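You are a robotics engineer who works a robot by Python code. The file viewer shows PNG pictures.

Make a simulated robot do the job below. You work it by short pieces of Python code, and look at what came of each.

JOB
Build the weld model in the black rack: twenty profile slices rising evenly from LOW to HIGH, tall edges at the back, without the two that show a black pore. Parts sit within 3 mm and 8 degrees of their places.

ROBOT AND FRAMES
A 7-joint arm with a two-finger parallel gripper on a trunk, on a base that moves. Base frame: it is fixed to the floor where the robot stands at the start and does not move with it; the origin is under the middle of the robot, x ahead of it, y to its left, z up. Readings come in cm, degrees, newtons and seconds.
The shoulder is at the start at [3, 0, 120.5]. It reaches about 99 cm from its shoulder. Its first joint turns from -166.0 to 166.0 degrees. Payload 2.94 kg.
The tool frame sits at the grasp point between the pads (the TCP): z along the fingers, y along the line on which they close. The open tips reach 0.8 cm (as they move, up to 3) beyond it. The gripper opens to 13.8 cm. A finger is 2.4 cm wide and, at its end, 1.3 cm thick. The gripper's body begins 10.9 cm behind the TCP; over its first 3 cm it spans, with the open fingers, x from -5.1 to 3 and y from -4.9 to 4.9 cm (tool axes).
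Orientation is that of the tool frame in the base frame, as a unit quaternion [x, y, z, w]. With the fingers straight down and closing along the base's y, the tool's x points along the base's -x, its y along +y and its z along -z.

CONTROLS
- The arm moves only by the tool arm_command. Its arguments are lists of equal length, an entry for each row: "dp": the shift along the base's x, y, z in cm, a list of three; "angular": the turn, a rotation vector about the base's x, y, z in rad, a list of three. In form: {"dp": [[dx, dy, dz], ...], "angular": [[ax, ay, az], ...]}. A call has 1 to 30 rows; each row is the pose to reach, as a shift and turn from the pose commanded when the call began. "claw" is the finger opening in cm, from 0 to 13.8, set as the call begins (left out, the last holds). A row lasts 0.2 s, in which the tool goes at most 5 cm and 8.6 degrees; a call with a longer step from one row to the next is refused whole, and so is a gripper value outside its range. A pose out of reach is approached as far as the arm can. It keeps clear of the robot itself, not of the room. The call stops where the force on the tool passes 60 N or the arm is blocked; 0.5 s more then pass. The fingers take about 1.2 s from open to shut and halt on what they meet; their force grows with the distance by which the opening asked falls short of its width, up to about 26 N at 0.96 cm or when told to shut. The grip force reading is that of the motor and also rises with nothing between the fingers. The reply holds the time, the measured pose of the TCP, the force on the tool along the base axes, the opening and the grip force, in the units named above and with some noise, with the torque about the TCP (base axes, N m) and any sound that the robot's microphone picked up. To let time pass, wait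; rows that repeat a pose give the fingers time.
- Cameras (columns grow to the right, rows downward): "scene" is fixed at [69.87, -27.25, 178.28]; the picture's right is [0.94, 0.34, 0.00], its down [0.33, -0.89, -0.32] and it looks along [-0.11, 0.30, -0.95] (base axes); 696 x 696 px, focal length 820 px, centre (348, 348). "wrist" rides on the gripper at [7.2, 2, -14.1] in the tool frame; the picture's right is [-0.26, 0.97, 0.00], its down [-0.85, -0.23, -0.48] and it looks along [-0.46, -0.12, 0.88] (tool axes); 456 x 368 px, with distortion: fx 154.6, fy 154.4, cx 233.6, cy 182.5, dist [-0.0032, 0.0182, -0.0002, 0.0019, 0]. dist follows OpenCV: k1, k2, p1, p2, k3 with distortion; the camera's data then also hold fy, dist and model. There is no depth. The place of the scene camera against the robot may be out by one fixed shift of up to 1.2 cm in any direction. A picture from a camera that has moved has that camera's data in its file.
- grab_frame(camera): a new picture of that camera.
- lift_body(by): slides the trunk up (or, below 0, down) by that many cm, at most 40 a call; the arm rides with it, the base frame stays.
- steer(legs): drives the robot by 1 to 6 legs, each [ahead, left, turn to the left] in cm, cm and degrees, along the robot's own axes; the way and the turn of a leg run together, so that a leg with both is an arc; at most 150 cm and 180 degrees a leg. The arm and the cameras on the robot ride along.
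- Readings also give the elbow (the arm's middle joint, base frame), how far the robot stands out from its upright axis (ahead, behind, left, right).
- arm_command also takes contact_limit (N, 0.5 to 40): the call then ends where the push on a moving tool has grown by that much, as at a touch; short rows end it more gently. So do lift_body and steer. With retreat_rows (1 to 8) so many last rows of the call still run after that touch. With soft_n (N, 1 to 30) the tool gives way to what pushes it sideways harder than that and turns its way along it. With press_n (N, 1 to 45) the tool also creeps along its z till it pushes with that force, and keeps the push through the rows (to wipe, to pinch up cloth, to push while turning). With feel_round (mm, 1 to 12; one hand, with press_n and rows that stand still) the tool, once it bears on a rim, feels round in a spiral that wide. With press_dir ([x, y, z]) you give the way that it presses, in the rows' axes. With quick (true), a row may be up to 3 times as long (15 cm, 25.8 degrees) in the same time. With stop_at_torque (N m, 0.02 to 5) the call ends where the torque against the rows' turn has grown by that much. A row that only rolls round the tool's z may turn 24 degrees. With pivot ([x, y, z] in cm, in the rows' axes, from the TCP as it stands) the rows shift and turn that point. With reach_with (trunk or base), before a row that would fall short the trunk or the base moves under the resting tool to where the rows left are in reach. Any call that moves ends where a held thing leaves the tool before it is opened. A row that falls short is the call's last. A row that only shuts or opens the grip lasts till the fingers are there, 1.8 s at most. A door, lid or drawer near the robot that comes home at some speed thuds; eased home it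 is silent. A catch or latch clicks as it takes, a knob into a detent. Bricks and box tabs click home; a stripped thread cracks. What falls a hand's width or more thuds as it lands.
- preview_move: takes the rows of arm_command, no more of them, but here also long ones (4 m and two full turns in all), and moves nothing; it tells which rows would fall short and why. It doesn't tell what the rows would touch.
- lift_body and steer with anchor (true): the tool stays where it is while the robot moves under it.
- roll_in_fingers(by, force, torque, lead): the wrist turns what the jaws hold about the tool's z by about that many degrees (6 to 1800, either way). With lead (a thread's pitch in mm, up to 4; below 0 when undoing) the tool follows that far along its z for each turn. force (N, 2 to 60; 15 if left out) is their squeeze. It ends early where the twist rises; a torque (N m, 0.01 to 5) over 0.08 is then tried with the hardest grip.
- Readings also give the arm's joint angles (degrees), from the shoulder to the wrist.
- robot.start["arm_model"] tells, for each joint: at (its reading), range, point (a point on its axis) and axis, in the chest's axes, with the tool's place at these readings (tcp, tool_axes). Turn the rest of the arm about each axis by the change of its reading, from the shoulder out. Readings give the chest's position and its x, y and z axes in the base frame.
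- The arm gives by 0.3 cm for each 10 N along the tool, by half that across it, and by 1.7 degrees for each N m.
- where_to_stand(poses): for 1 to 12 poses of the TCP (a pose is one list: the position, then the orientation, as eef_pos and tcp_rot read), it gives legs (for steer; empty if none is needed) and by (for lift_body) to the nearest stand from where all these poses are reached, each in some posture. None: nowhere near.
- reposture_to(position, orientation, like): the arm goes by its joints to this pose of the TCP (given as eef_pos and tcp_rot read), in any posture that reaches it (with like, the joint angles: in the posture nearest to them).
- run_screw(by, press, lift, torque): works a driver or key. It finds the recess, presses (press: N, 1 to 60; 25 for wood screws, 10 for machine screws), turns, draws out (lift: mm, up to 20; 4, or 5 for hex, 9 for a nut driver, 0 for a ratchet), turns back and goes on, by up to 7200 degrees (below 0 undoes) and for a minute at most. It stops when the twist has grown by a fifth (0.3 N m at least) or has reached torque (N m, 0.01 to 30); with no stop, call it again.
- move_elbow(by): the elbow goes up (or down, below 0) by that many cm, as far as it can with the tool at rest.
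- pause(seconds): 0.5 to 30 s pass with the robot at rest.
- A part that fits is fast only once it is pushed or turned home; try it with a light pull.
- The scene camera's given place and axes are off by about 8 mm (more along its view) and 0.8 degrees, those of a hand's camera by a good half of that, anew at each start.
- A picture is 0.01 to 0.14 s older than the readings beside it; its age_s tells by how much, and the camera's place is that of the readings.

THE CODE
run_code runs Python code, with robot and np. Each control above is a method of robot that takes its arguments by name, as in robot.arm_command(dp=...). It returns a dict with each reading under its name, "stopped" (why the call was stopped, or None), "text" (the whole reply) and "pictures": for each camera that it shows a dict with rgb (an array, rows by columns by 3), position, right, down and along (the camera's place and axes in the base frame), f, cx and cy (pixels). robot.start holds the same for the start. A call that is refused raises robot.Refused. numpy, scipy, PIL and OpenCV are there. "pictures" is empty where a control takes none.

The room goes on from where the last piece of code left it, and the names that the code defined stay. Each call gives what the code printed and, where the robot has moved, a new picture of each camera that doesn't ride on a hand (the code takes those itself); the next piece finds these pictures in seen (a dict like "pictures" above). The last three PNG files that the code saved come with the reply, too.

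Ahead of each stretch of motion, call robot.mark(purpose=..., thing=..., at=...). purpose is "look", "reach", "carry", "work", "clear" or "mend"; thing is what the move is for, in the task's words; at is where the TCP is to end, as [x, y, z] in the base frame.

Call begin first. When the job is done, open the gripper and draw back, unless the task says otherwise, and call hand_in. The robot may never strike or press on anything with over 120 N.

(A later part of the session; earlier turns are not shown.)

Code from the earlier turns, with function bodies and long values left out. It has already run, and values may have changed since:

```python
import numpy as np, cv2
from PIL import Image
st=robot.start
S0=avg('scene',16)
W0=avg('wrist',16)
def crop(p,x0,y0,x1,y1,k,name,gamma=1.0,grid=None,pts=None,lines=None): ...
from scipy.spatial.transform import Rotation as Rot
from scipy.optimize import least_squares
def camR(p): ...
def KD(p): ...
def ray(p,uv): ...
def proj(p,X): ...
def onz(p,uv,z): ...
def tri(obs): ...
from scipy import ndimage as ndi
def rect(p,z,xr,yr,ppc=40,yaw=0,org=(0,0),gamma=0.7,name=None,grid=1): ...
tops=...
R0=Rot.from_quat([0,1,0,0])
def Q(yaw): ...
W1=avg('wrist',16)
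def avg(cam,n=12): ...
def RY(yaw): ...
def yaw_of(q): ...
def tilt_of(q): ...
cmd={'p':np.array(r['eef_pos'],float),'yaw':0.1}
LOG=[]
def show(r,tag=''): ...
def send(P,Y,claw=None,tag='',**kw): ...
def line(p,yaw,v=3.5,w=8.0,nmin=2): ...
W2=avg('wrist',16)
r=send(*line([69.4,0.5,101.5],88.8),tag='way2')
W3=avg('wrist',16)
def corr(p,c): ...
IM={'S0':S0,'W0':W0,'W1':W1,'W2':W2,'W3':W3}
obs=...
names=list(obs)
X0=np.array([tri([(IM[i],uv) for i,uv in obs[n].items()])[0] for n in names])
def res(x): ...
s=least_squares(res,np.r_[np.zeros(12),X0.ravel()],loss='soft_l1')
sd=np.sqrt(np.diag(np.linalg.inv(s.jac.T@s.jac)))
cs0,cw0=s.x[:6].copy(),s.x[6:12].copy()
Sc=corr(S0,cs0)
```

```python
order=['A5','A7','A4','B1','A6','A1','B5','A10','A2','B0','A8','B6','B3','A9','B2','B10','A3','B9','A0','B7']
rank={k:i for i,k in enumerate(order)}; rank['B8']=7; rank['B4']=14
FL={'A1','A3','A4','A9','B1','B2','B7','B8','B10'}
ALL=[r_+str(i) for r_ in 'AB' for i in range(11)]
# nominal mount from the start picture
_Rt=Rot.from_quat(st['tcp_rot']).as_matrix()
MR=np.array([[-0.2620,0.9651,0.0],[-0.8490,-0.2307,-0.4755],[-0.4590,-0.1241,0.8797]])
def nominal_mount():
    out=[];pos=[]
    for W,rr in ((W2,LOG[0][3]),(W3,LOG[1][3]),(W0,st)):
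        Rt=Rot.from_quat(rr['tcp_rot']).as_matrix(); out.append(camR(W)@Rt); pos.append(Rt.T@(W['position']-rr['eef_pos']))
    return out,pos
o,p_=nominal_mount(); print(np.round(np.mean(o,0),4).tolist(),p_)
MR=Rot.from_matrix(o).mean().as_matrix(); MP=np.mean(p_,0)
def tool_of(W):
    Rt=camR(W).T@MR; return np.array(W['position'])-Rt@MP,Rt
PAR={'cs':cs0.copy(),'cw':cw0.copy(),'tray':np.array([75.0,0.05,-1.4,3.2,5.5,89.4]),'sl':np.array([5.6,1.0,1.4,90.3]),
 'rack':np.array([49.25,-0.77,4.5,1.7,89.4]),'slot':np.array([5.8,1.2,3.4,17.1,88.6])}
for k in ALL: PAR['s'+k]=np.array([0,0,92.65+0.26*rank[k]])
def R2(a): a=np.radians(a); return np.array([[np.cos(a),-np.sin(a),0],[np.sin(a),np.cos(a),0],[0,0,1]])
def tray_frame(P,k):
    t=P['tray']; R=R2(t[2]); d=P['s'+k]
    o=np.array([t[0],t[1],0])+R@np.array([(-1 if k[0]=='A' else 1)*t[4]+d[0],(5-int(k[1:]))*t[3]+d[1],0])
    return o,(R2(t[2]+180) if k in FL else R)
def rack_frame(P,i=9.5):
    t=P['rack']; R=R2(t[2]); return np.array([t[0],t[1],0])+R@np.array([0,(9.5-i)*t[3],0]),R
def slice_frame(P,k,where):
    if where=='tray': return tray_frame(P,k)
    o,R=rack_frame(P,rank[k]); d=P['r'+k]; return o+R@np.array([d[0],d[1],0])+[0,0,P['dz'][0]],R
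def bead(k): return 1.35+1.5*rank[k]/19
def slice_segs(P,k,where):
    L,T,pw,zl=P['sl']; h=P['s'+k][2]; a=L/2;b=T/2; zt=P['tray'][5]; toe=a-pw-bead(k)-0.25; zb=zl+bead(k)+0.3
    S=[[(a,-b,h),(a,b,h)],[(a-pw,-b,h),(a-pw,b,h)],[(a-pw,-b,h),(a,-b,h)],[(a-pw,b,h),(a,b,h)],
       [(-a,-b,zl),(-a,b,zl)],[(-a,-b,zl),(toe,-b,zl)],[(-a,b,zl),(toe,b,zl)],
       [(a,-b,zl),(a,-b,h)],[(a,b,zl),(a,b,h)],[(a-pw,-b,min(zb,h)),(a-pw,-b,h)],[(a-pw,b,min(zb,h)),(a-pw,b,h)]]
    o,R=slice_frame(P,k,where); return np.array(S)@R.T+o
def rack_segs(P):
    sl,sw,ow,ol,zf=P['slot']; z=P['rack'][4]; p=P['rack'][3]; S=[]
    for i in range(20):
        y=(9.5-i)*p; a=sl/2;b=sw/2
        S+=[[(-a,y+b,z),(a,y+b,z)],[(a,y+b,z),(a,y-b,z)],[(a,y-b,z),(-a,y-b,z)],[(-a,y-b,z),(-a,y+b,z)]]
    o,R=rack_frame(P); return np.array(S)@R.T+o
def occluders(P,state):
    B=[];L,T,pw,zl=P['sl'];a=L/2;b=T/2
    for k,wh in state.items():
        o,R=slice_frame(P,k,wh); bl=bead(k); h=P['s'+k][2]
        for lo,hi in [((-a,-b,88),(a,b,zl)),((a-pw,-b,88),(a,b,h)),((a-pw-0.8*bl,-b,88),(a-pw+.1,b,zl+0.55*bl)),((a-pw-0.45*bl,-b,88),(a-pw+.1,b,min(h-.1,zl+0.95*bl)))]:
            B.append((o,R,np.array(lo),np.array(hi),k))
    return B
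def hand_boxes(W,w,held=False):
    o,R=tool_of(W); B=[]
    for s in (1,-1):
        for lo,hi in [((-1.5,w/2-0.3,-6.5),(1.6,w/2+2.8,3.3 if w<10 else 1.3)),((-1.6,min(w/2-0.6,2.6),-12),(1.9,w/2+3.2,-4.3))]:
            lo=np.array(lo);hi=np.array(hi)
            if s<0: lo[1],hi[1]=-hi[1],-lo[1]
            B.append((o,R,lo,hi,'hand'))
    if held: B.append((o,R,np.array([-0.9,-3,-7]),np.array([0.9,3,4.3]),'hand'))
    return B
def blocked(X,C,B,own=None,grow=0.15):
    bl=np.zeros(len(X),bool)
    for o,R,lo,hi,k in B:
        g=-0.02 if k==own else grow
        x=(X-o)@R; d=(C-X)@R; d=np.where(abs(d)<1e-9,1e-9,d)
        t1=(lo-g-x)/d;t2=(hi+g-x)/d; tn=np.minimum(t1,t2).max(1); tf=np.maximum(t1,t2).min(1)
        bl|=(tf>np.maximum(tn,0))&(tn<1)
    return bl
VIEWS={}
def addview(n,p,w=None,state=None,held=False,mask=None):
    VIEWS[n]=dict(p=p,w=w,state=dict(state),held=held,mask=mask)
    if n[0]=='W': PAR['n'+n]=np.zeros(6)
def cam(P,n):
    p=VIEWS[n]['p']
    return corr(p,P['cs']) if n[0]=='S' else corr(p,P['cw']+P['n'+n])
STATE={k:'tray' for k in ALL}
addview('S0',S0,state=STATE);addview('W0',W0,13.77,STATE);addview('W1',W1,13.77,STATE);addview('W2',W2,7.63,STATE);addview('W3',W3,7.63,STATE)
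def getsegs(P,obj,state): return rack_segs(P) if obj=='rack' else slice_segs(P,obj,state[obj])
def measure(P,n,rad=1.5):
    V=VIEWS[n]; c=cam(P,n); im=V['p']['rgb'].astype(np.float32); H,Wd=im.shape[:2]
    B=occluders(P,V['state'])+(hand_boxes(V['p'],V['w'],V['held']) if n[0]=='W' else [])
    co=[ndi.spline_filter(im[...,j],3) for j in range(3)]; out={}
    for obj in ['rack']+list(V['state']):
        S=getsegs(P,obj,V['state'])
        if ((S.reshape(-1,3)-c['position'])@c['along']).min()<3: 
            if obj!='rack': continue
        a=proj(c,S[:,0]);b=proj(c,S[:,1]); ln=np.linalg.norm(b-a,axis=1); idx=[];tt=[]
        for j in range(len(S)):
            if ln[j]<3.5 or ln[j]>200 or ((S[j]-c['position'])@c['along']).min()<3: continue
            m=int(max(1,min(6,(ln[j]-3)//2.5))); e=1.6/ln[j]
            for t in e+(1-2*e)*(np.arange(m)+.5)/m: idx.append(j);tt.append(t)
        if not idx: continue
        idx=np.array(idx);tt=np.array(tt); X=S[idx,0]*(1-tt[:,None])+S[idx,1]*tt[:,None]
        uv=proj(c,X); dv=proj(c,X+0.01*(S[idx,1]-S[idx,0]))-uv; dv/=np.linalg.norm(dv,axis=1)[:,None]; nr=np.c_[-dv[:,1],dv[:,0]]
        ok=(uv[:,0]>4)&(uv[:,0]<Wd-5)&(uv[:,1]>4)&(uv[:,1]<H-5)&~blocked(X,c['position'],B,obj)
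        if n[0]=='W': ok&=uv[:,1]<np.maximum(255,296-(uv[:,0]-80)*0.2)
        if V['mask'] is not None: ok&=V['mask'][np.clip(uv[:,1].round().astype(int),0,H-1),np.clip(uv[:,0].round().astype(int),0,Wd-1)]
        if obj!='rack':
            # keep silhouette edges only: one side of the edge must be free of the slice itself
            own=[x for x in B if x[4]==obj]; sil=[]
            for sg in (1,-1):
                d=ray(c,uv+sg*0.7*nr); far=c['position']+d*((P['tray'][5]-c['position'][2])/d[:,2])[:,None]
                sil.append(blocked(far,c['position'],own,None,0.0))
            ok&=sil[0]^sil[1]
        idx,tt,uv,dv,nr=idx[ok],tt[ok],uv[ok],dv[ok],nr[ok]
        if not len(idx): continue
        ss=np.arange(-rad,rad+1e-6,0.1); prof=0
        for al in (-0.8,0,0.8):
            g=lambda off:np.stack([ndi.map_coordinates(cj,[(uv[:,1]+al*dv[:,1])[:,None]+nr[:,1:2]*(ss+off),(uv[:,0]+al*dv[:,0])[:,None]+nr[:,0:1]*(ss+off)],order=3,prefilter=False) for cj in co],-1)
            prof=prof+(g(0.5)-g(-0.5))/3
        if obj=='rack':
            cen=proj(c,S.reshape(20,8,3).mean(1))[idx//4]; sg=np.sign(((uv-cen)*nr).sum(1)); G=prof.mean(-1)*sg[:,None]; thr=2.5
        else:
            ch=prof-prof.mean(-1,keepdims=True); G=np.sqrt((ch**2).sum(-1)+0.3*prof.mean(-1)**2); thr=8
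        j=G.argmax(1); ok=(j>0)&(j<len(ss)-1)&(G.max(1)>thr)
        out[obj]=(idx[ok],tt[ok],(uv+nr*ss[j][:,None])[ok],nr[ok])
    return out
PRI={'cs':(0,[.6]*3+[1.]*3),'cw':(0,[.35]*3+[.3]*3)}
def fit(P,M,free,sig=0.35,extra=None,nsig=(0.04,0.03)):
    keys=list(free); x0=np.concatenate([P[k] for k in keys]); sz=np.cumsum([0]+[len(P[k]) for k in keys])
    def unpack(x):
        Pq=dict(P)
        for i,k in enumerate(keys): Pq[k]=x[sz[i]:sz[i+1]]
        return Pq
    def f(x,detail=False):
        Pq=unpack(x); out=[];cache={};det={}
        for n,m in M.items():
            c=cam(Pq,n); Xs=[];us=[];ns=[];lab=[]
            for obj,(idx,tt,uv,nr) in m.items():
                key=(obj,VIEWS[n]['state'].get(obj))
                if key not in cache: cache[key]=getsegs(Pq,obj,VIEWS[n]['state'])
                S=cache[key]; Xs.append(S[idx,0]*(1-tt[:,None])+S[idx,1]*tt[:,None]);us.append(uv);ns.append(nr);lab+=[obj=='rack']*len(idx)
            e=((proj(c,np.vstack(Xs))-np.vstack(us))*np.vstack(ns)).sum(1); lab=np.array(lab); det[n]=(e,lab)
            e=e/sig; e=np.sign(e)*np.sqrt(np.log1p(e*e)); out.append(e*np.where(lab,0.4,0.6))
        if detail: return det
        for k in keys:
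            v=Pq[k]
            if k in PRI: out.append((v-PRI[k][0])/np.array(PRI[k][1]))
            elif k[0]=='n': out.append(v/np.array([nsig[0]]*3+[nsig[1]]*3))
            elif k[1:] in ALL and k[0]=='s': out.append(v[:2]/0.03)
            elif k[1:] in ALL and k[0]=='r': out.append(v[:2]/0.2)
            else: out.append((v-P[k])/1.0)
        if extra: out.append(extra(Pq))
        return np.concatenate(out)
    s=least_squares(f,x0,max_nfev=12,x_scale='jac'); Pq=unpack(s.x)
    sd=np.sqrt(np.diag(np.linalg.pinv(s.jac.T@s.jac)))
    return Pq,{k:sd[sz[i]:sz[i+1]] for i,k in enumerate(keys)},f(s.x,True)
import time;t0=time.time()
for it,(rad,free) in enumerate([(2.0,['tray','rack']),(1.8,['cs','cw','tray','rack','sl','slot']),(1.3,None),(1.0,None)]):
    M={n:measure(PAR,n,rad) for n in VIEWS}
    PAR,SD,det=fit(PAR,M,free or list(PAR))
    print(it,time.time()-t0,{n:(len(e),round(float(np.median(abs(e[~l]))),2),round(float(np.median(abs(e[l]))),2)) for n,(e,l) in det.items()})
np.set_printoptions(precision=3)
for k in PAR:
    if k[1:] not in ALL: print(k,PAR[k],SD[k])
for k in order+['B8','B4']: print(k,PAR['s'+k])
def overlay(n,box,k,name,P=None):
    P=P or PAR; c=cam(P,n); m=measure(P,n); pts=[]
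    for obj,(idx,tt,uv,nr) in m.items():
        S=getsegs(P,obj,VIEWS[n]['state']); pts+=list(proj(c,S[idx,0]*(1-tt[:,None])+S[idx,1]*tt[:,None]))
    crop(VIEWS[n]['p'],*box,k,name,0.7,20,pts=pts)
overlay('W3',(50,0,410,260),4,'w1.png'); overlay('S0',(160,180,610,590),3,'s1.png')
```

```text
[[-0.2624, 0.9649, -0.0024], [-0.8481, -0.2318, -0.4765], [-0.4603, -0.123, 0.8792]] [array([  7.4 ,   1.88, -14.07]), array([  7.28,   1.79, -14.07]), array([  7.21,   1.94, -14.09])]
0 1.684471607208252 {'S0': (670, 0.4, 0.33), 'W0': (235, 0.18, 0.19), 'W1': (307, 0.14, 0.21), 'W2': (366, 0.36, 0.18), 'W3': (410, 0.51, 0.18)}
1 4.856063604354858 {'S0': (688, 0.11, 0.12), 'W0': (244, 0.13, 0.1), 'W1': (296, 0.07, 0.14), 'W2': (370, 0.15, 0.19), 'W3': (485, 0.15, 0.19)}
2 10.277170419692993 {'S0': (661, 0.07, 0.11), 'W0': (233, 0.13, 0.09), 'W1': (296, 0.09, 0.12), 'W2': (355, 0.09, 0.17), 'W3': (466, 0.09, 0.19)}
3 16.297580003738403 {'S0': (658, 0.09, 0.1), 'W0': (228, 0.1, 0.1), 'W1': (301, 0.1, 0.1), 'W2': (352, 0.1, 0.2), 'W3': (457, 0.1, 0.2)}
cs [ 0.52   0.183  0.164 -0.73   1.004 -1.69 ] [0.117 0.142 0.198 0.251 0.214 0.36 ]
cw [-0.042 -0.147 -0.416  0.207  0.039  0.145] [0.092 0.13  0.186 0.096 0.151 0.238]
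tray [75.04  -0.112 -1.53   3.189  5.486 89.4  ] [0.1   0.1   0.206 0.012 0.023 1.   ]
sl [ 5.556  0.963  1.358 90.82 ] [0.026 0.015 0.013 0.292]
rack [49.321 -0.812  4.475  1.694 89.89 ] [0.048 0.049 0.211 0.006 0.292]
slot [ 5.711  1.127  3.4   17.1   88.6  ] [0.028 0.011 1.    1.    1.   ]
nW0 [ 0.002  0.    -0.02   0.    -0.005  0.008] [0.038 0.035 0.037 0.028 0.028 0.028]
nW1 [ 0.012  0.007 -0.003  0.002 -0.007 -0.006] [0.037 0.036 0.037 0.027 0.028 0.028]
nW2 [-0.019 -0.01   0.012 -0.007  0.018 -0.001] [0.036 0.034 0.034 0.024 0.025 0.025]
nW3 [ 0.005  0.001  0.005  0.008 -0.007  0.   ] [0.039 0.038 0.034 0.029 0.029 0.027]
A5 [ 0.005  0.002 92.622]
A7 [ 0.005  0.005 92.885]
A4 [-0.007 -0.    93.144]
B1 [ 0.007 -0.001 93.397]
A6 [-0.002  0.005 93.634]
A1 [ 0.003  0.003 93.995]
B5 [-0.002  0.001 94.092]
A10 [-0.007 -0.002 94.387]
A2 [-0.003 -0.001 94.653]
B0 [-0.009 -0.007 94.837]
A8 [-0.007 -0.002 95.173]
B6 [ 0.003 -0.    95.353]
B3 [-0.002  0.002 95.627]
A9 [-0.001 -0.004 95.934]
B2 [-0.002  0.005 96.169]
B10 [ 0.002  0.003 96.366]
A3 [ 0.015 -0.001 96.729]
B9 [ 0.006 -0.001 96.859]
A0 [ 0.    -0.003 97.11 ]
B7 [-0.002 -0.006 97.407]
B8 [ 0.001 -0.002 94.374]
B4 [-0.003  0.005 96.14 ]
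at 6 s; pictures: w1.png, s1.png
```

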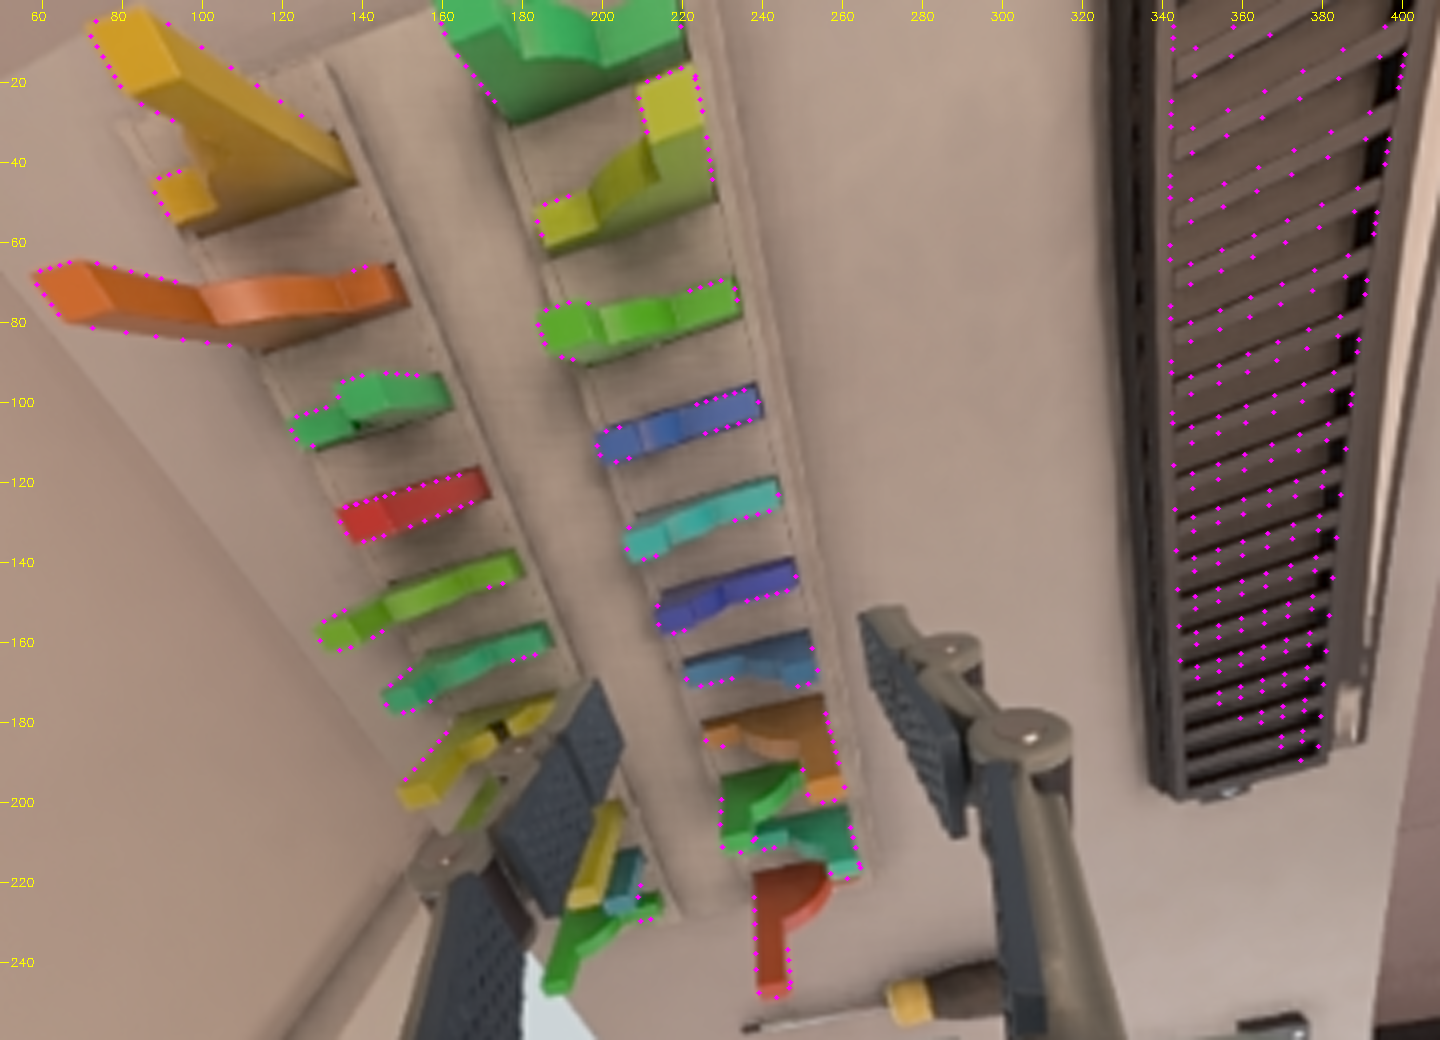

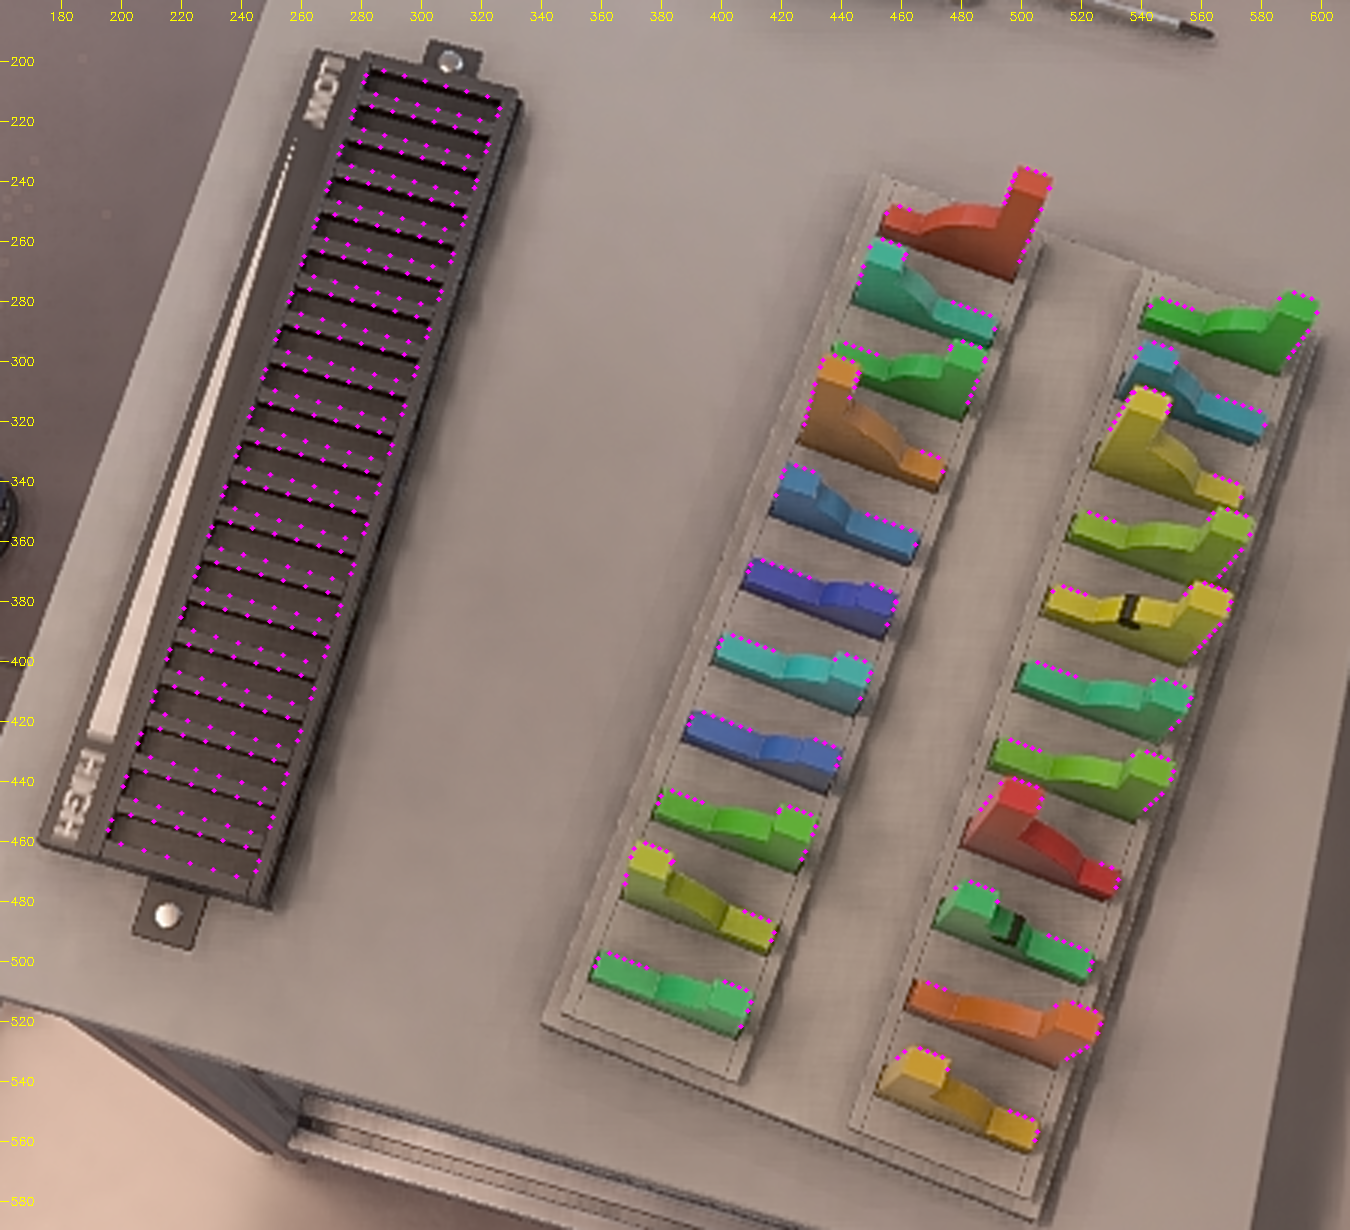

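```python
_Rt=np.array(st['arm_model']['tool_axes']).T
MR=Rot.from_matrix(camR(W0)@_Rt).as_matrix(); MP=np.array([7.2,1.95,-14.11])
for n in ('W0','W1','W2','W3'):
    o,R=tool_of(VIEWS[n]['p']); q=Rot.from_matrix(R).as_quat(); print(n,o,yaw_of(q),tilt_of(q))
def tile(items,name):
    ims=[]
    for p,box,k,g,pts in items:
        crop(p,*box,k,'_t.png',g,5 if k>=10 else 10,pts=pts); ims.append(np.array(Image.open('_t.png')))
    import os; os.remove('_t.png')
    H=max(i.shape[0] for i in ims); Image.fromarray(np.hstack([np.pad(i,((0,H-i.shape[0]),(0,4),(0,0))) for i in ims])).save(name)
tile([(W3,(170,160,215,215),14,0.6,None),(W3,(255,142,305,215),14,0.6,None)],'w1.png')
tile([(W2,(170,160,215,215),14,0.6,None),(W2,(255,142,305,215),14,0.6,None)],'w2.png')
tile([(W1,(135,175,185,230),14,0.6,None),(W0,(292,140,345,200),14,0.6,None)],'w0.png')
```

```text
W0 [ 40.68  -14.679 116.29 ] -2.286058932321082e-15 [0.    0.006]
W1 [ 51.21  -14.602 116.229] 0.1332584277314944 [-0.017 -0.034]
W2 [ 60.009  -7.506 108.04 ] 41.840843308875115 [-0.024  0.219]
W3 [ 69.442   0.399 101.609] 88.69855110208485 [0.16  0.103]
at 6 s; pictures: w1.png, w2.png, w0.png
```

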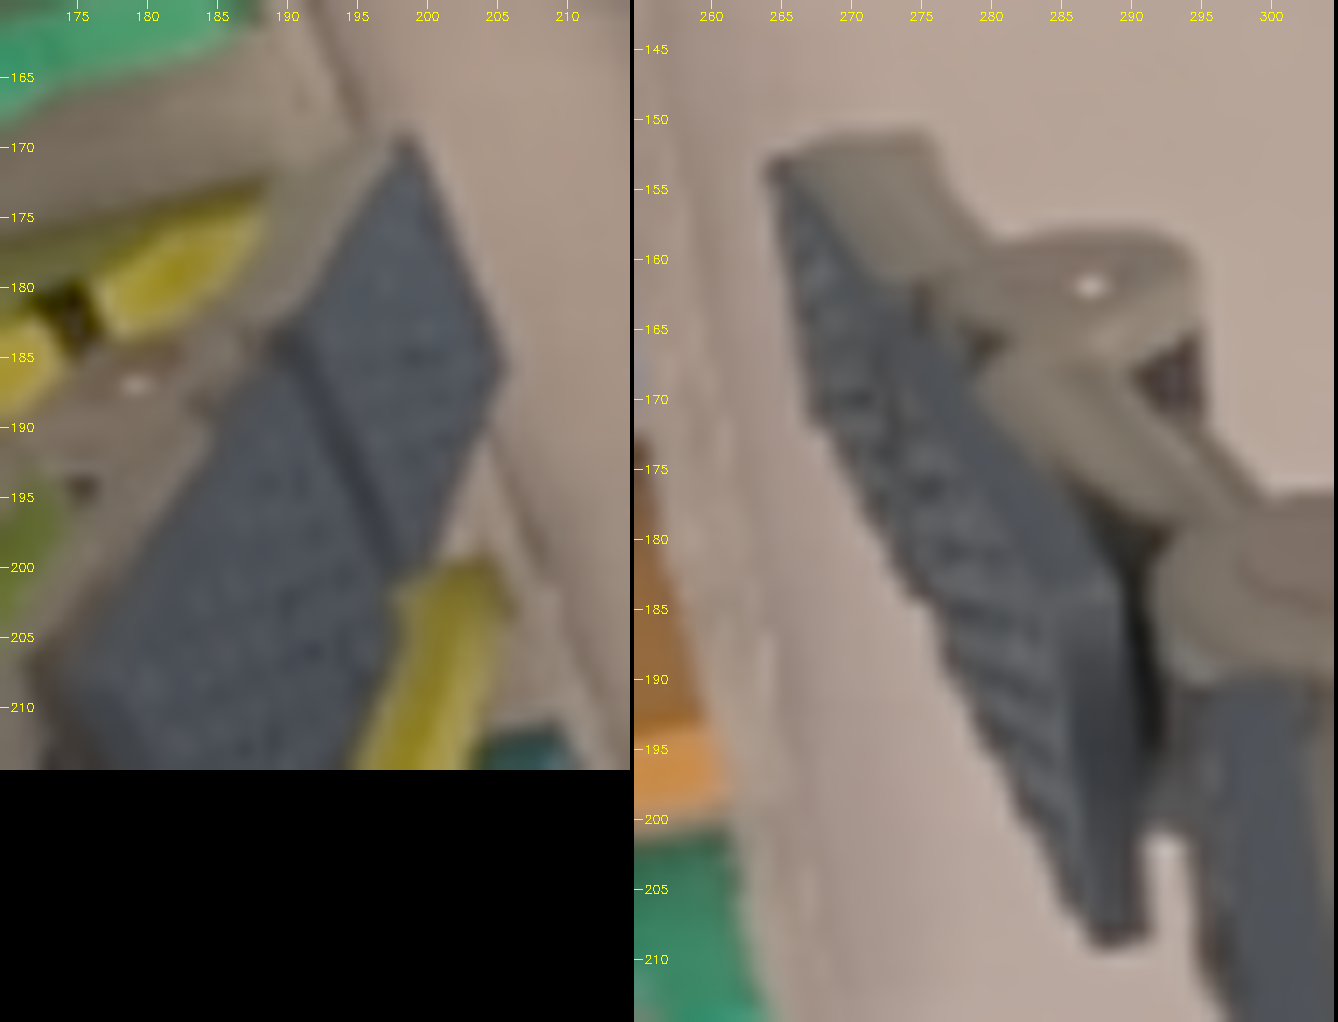

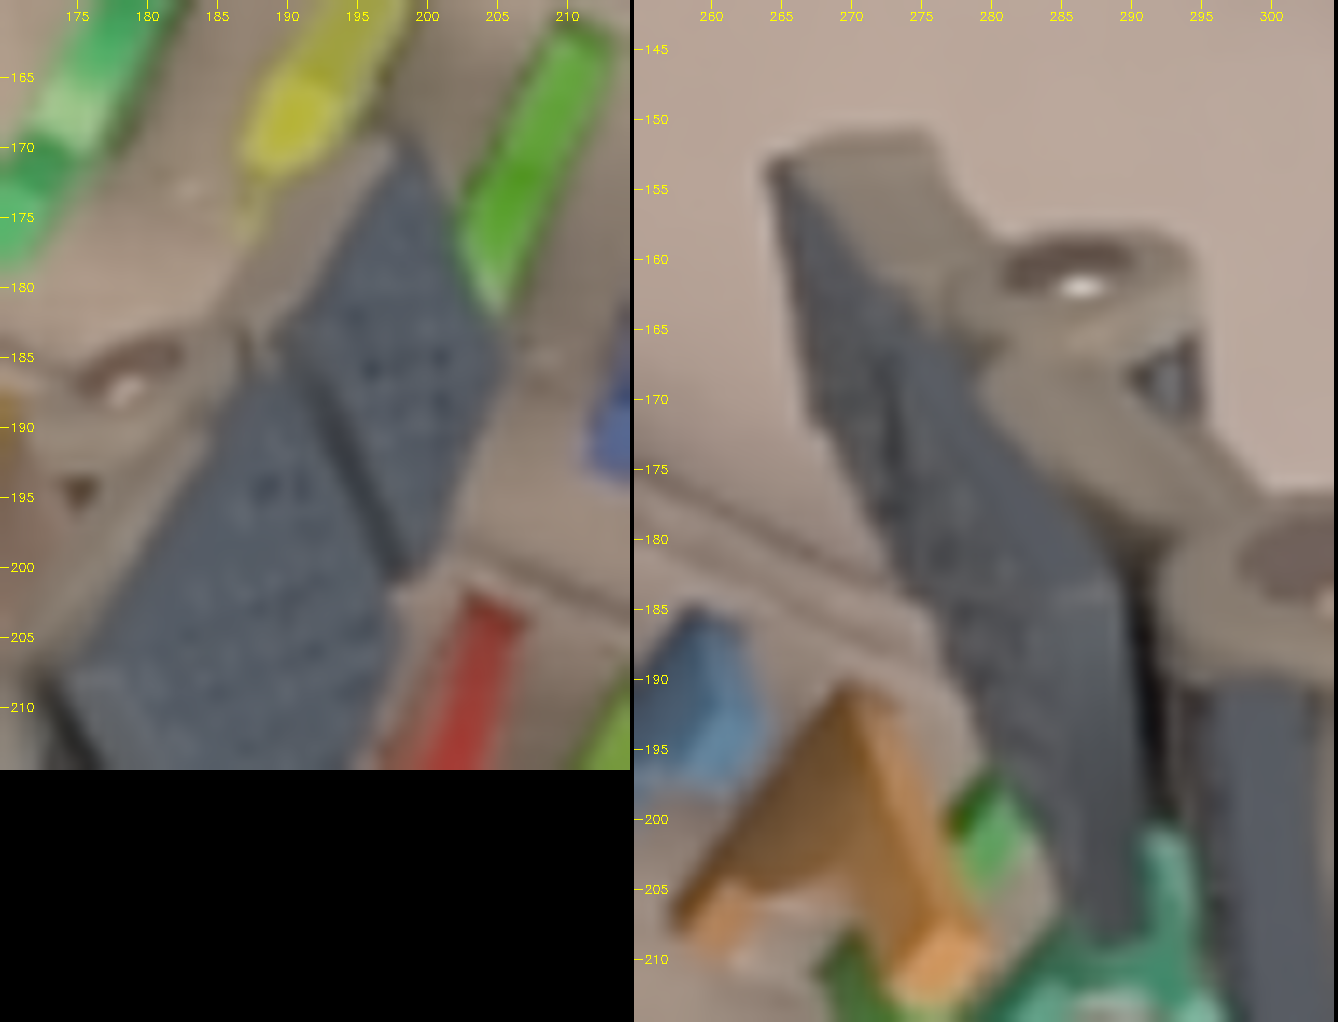

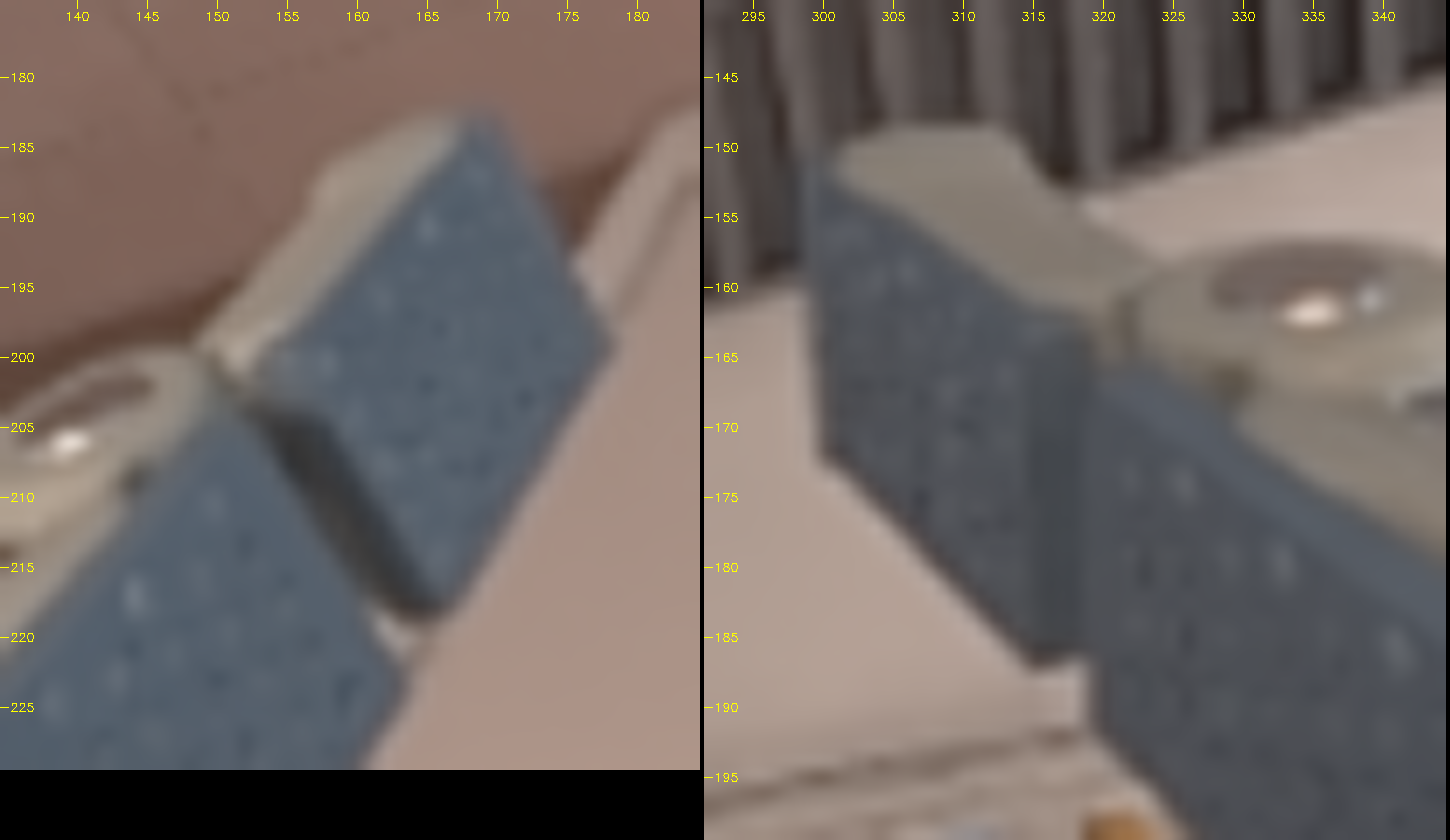

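```python
def toolcam(cw):
    p=dict(W0); p['position']=MP.copy(); p['right'],p['down'],p['along']=MR; return corr(p,cw)
TIPS={7.63:[(198.7,168.3),(205.9,185.7),(263.7,152.6),(267.0,171.8)],13.77:[(169.5,182.3),(178.5,199.3),(298.2,150.3),(299.7,172.3)]}
for name,cw in (('nom',np.zeros(6)),('fit',PAR['cw'])):
    c=toolcam(cw); print(name,c['position'])
    for w,uv in TIPS.items():
        d=ray(c,uv); ys=np.array([-1,-1,1,1])*w/2; X=c['position']+d*((ys-c['position'][1])/d[:,1])[:,None]; print(w,X.round(2).tolist())
PAR['tip']=np.array([1.15,2.5,0.8,0.0])
def tipres(P):
    c=toolcam(P['cw']); a,z1,z2,dw=P['tip']; out=[]
    for (w,uv),z in zip(TIPS.items(),(z1,z2)):
        h=(w+dw)/2; out.append((proj(c,[(a,-h,z),(-a,-h,z),(a,h,z),(-a,h,z)])-uv).ravel()/0.4)
    return np.r_[np.concatenate(out),dw/0.06,(z2-0.8)/0.15]
PRI['rack']=(PAR['rack']*[1,1,1,0,1]+[0,0,0,1.7,0],[5,5,5,0.01,5])
P2,SD,det=fit(PAR,M,list(PAR),extra=tipres)
for k in P2:
    if k[1:] not in ALL: print(k,P2[k],SD[k])
print(tipres(P2).round(1)); print(toolcam(P2['cw'])['position'])
# tray top height from the line where slices enter the tray (scene picture)
c=corr(S0,P2['cs'])
for k,uv in (('A0',[(497.3,273.6),(452,258)]),('A4',[(463,367.6),(416,351)]),('B0',[(585.7,304.7),(539,289)]),('A1',[(443,280.5)]),('A3',[(425,327),(472,343.5)])):
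    o,R=tray_frame(P2,k); R=R2(P2['tray'][2]); d=ray(c,uv); t=((o-R[:,1]*0.575-c['position'])@R[:,1])/(d@R[:,1]); X=c['position']+d*t[:,None]; print(k,((X-o)@R).round(2).tolist())
```

```text
nom [  7.2    1.95 -14.11]
7.63 [[1.43, -3.81, 2.47], [-1.0, -3.81, 2.49], [1.23, 3.82, 2.66], [-1.32, 3.82, 2.91]]
13.77 [[1.33, -6.88, 0.71], [-0.99, -6.88, 0.7], [1.27, 6.88, 0.71], [-1.2, 6.88, 0.75]]
fit [  7.046   2.123 -14.002]
7.63 [[1.15, -3.82, 2.86], [-1.34, -3.82, 2.92], [1.46, 3.82, 1.78], [-0.89, 3.82, 1.91]]
13.77 [[1.06, -6.89, 0.97], [-1.3, -6.89, 0.98], [1.3, 6.88, 0.49], [-1.09, 6.88, 0.49]]
cs [ 0.508  0.146  0.117 -0.63   1.063 -1.954] [0.116 0.131 0.116 0.216 0.195 0.197]
cw [-0.073 -0.1   -0.45   0.097  0.022  0.137] [0.084 0.089 0.108 0.034 0.069 0.129]
tray [75.15  -0.128 -1.473  3.2    5.505 89.4  ] [0.049 0.054 0.121 0.008 0.016 1.   ]
sl [ 5.575  0.967  1.363 90.718] [0.021 0.014 0.013 0.162]
rack [49.333 -0.852  4.533  1.7   89.78 ] [0.038 0.036 0.13  0.003 0.158]
slot [ 5.733  1.131  3.4   17.1   88.6  ] [0.022 0.011 1.    1.    1.   ]
nW0 [ 0.003 -0.001 -0.018 -0.002 -0.004  0.005] [0.038 0.034 0.037 0.027 0.028 0.028]
nW1 [ 0.004  0.013  0.003  0.006  0.002 -0.008] [0.036 0.034 0.036 0.026 0.027 0.028]
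nW2 [-0.02  -0.003  0.014  0.     0.02  -0.001] [0.035 0.034 0.034 0.024 0.025 0.025]
nW3 [ 0.015 -0.002 -0.002  0.01  -0.018  0.004] [0.037 0.037 0.033 0.028 0.026 0.027]
tip [1.201 2.659 0.8   0.006] [0.018 0.147 0.13  0.048]
[ 0.7  0.8  0.1  0.3 -0.1 -0.4  0.2 -0.5 -0.7 -0.8 -0.1  0.6 -0.2  0.4 -0.3 -0.4  0.1 -0. ]
[  7.093   2.022 -14.   ]
A0 [[2.87, -0.58, 89.83], [-2.86, -0.57, 89.74]]
A4 [[2.87, -0.58, 90.06], [-2.85, -0.57, 89.83]]
B0 [[2.85, -0.58, 89.85], [-2.87, -0.57, 89.66]]
A1 [[-2.89, -0.57, 89.73]]
A3 [[-2.9, -0.58, 89.78], [2.88, -0.58, 89.97]]
at 6 s; pictures: none, as the robot has not moved
```

```python
PAR=P2; PAR['tray'][5]=89.8
def actual():
    p=robot.grab_frame(camera='wrist')['pictures']['wrist']; o,R=tool_of(p); q=Rot.from_matrix(R).as_quat(); return o,yaw_of(q),tilt_of(q)
print('now',actual(),cmd)
VOFF=-0.35; ZG=92.95
def pick_pose(k,side):
    o,R=tray_frame(PAR,k); p=o+R@np.array([0,VOFF,0]); p[2]=ZG; return p,90*side+PAR['tray'][2]
p,y=pick_pose('A5',1); print(p,y)
robot.mark(purpose='reach',thing='lowest profile slice (dark blue)',at=p.tolist())
r=send(*line(p+[0,0,0.3],y,v=2.5),claw=7.0,tag='down')
W4=avg('wrist',16); S4=avg('scene',8); print(actual(),cmd)
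crop(W4,100,40,380,260,5,'w0.png',0.8,10)
```

```text
now (array([ 69.442,   0.399, 101.609]), np.float64(88.69855110208488), array([0.16 , 0.103])) {'p': array([ 69.4,   0.5, 101.5]), 'yaw': 88.8}
[69.642 -0.334 92.95 ] 88.52715668096704
down t 6.8 pos [69.72, -0.3, 93.16] yaw 88.79 tilt [0.082 0.08 ] F [0.8, 0.1, 0.1] w 7.03 ff 0.1 stop None []
(array([69.753, -0.534, 93.276]), np.float64(88.81098421703255), array([0.059, 0.034])) {'p': array([69.642, -0.334, 93.25 ]), 'yaw': 88.52715668096704}
at 7 s; pictures: scene, w0.png
```

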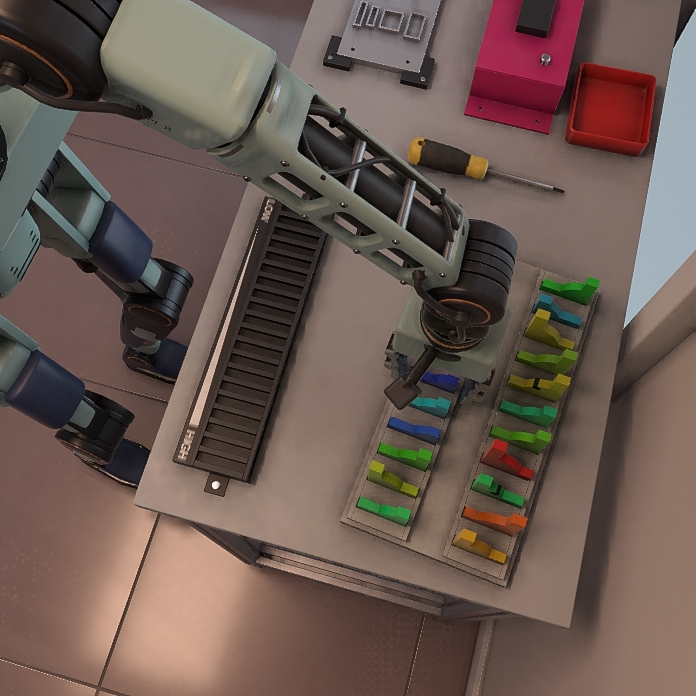

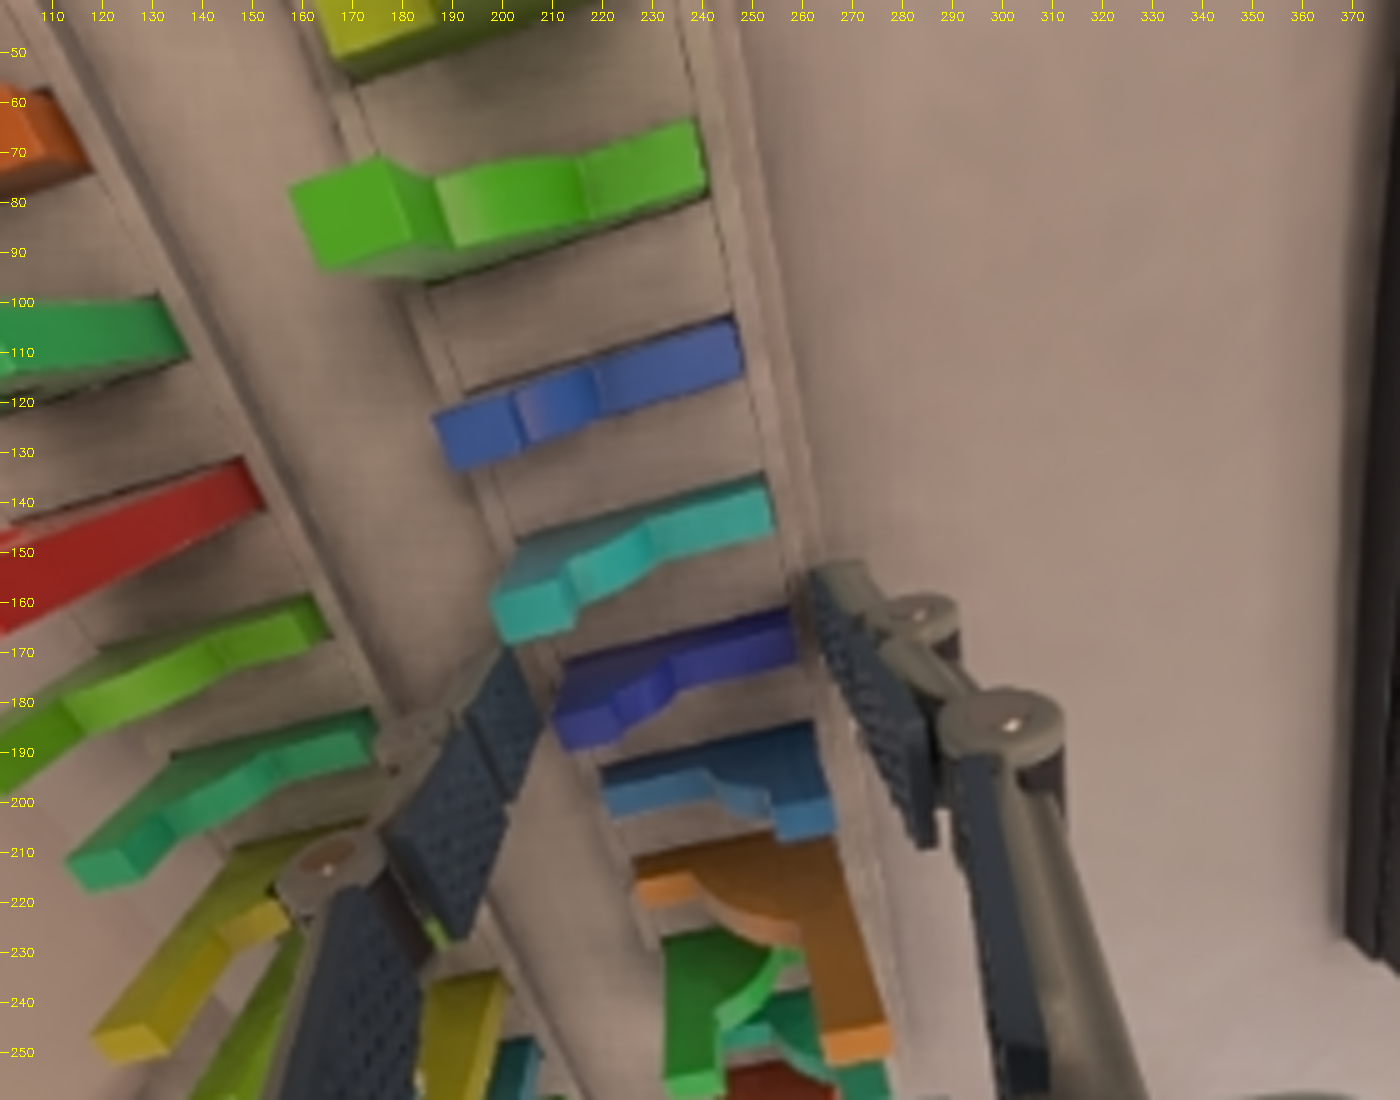

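```python
addview('W4',W4,7.03,STATE)
def refit(views=None,its=(1.5,1.0),free=None,verbose=True,**kw):
    global PAR,SD,M
    for rad in its:
        for n in (views or VIEWS): M[n]=measure(PAR,n,rad)
        PAR,SD,det=fit(PAR,M,free or list(PAR),extra=tipres,**kw)
    if verbose:
        print({n:(len(e),round(float(np.median(abs(e))),2)) for n,(e,l) in det.items()})
        for k in PAR:
            if k[1:] not in ALL and k in SD: print(k,PAR[k],SD[k])
def true_tool(P,n):
    c=cam(P,n); t=toolcam(P['cw']); Rt=camR(c).T@camR(t); return c['position']-Rt@t['position'],Rt
refit()
o,R=true_tool(PAR,'W4'); so,sR=tray_frame(PAR,'A5'); print('tool',o,'slice',so,'in slice frame',(o-so)@sR)
```

```text
{'S0': (666, 0.1), 'W0': (228, 0.1), 'W1': (301, 0.1), 'W2': (361, 0.2), 'W3': (455, 0.11), 'W4': (391, 0.11)}
cs [ 0.512  0.173  0.095 -0.684  1.088 -1.932] [0.102 0.123 0.108 0.203 0.173 0.182]
cw [-0.065 -0.141 -0.441  0.108  0.023  0.145] [0.062 0.076 0.102 0.03  0.067 0.129]
tray [75.141 -0.148 -1.459  3.199  5.504 89.8  ] [0.037 0.048 0.114 0.007 0.014 1.   ]
sl [ 5.572  0.97   1.36  90.727] [0.016 0.009 0.011 0.15 ]
rack [49.33  -0.872  4.526  1.699 89.764] [0.034 0.032 0.121 0.003 0.147]
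slot [ 5.72   1.126  3.4   17.1   88.6  ] [0.019 0.01  1.    1.    1.   ]
nW0 [ 0.002  0.001 -0.022 -0.001 -0.004  0.006] [0.037 0.034 0.037 0.027 0.028 0.028]
nW1 [ 0.004  0.01  -0.001  0.003  0.    -0.006] [0.036 0.034 0.036 0.026 0.027 0.027]
nW2 [-0.016 -0.002  0.001 -0.002  0.013 -0.003] [0.035 0.033 0.033 0.023 0.024 0.025]
nW3 [ 0.026  0.005 -0.02   0.013 -0.03  -0.002] [0.036 0.033 0.029 0.023 0.022 0.021]
tip [1.201 2.661 0.802 0.003] [0.018 0.147 0.13  0.048]
nW4 [-0.017 -0.014  0.04  -0.007  0.022  0.006] [0.035 0.034 0.029 0.023 0.022 0.023]
tool [69.771 -0.511 93.284] slice [69.644 -0.006  0.   ] in slice frame [ 0.141 -0.502 93.284]
at 7 s; pictures: none, as the robot has not moved
```

```python
p,y=pick_pose('A5',1); a,ay,_=actual(); tgt=cmd['p']+(p-a); ty=cmd['yaw']+(y-ay)
r=send([tgt,tgt],[ty,ty],tag='fine'); a,ay,tl=actual(); print('err',a-p,ay-y,tl)
if abs((a-p)[0])<0.1 and a[2]>92.8:
    r=send([tgt]*3,[ty]*3,claw=5.0,tag='close'); a,ay,tl=actual(); print('err',a-p,ay-y,tl)
W5=avg('wrist',16)
crop(W5,170,130,310,240,10,'w0.png',0.7,10)
```

```text
fine t 7.4 pos [69.36, -0.15, 92.98] yaw 88.38 tilt [0. 0.] F [-0.1, -0.2, -1.3] w 7.03 ff 0.1 stop None []
err [-0.228  0.139 -0.085] -0.3100399812439889 [-0.102 -0.013]
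at 7 s; pictures: scene, w0.png
```

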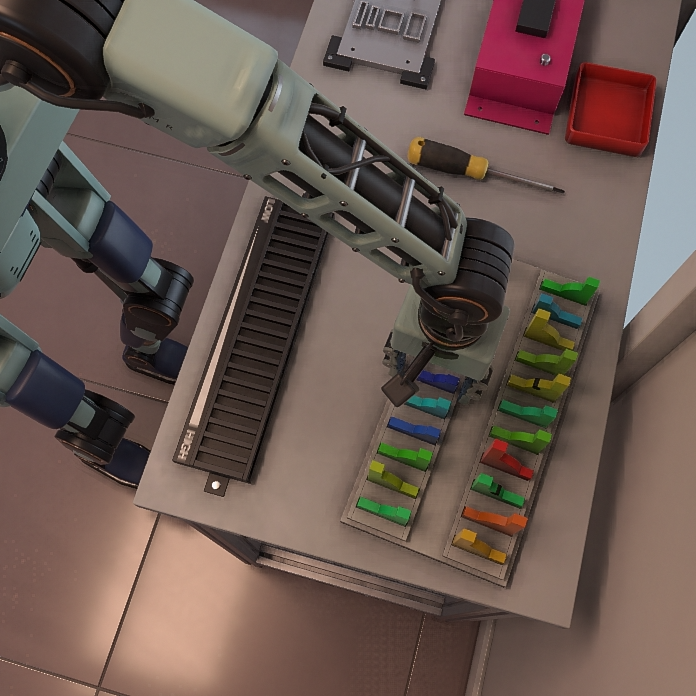

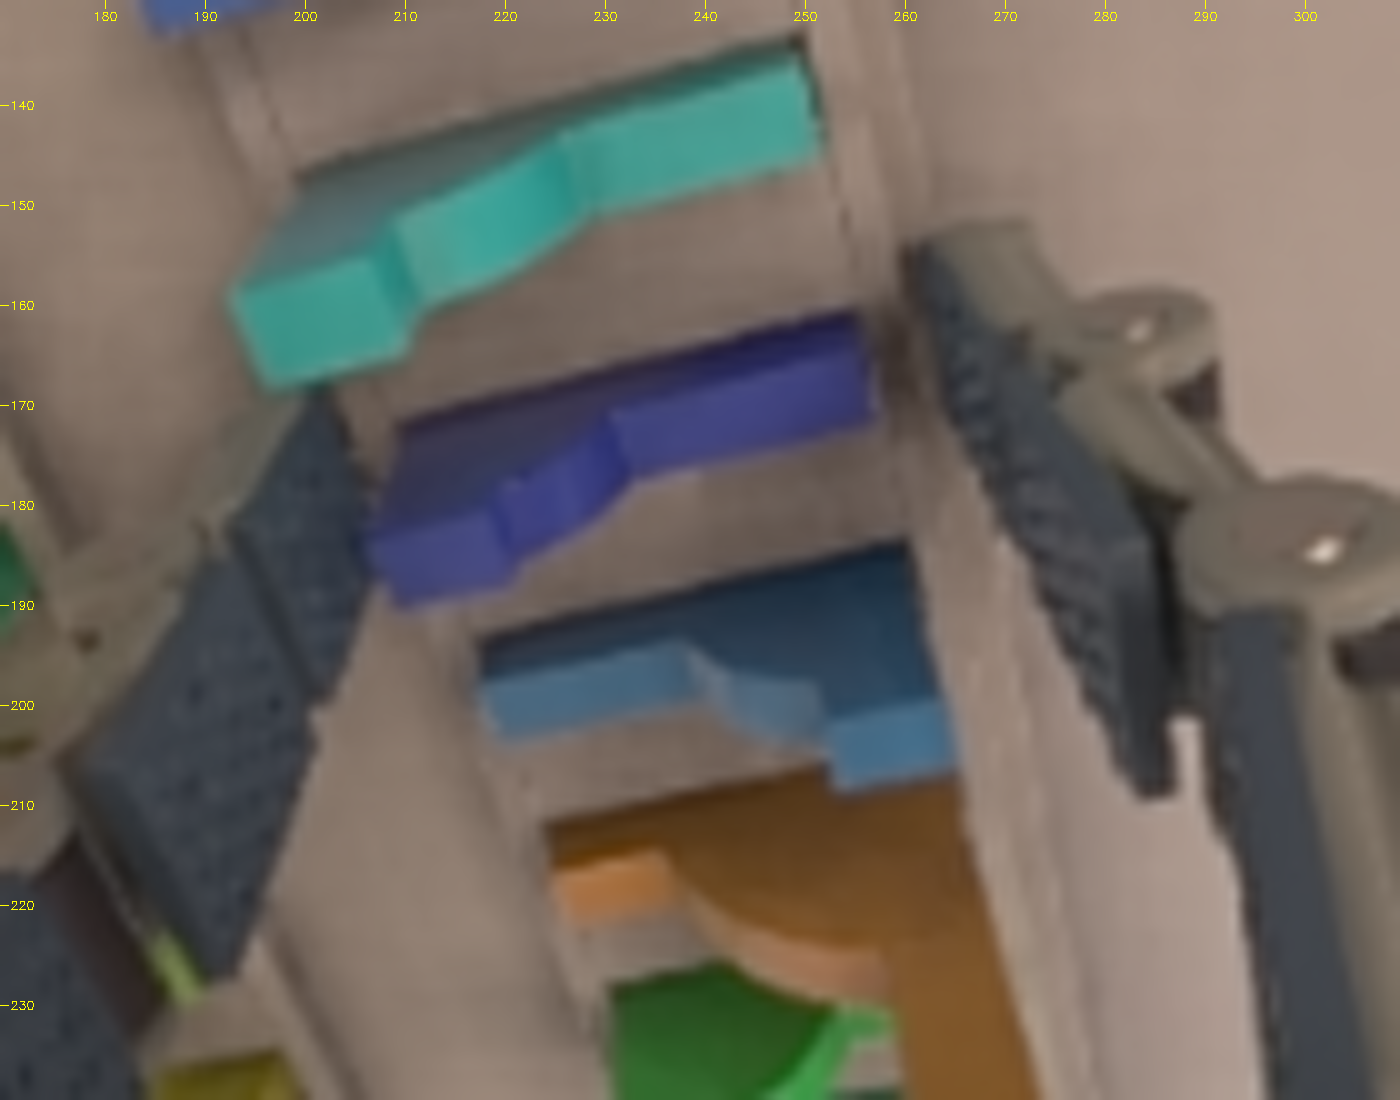

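```python
print(cmd, actual())
for i in range(2):
    r=robot.pause(seconds=0.5); a,ay,tl=actual(); print(r['clock'],r['eef_pos'],r['joint angles'],r['chest position'],'act-cmd',a-cmd['p'],ay-cmd['yaw'],tl)
for l in LOG: print(l[0],l[3]['joint angles'],l[3]['chest position'],l[3]['trunk travel left (down, up)'])
```

```text
{'p': array([69.524, -0.157, 92.924]), 'yaw': 88.25688543497547} (array([69.406, -0.217, 92.865]), np.float64(88.230672989797), array([-0.102, -0.013]))
7.9 [69.38, -0.16, 92.98] [6.6, 47.6, 9.3, 87.7, -9.6, 45.5, -81.7] [10.55, -0.01, 120.54] act-cmd [-0.102 -0.068 -0.057] -0.049819274906440114 [-0.094  0.   ]
8.4 [69.38, -0.16, 92.99] [6.6, 47.6, 9.3, 87.7, -9.6, 45.5, -81.7] [10.55, -0.01, 120.54] act-cmd [-0.092 -0.068 -0.057] -0.049820461984509734 [-0.091 -0.001]
way1 [8.8, 21.9, -0.5, 103.3, 0.5, 54.9, -51.3] [10.54, -0.01, 120.54] [-42.5, 2.9]
way2 [6.7, 39.4, 10.5, 86.5, -8.1, 54.7, -82.6] [10.54, -0.01, 120.54] [-42.5, 2.9]
down [6.9, 47.6, 9.5, 87.1, -9.6, 46.2, -82.5] [10.55, -0.01, 120.54] [-42.5, 2.9]
fine [6.6, 47.6, 9.3, 87.7, -9.6, 45.4, -81.7] [10.54, -0.01, 120.54] [-42.5, 2.9]
at 8 s; pictures: scene
```

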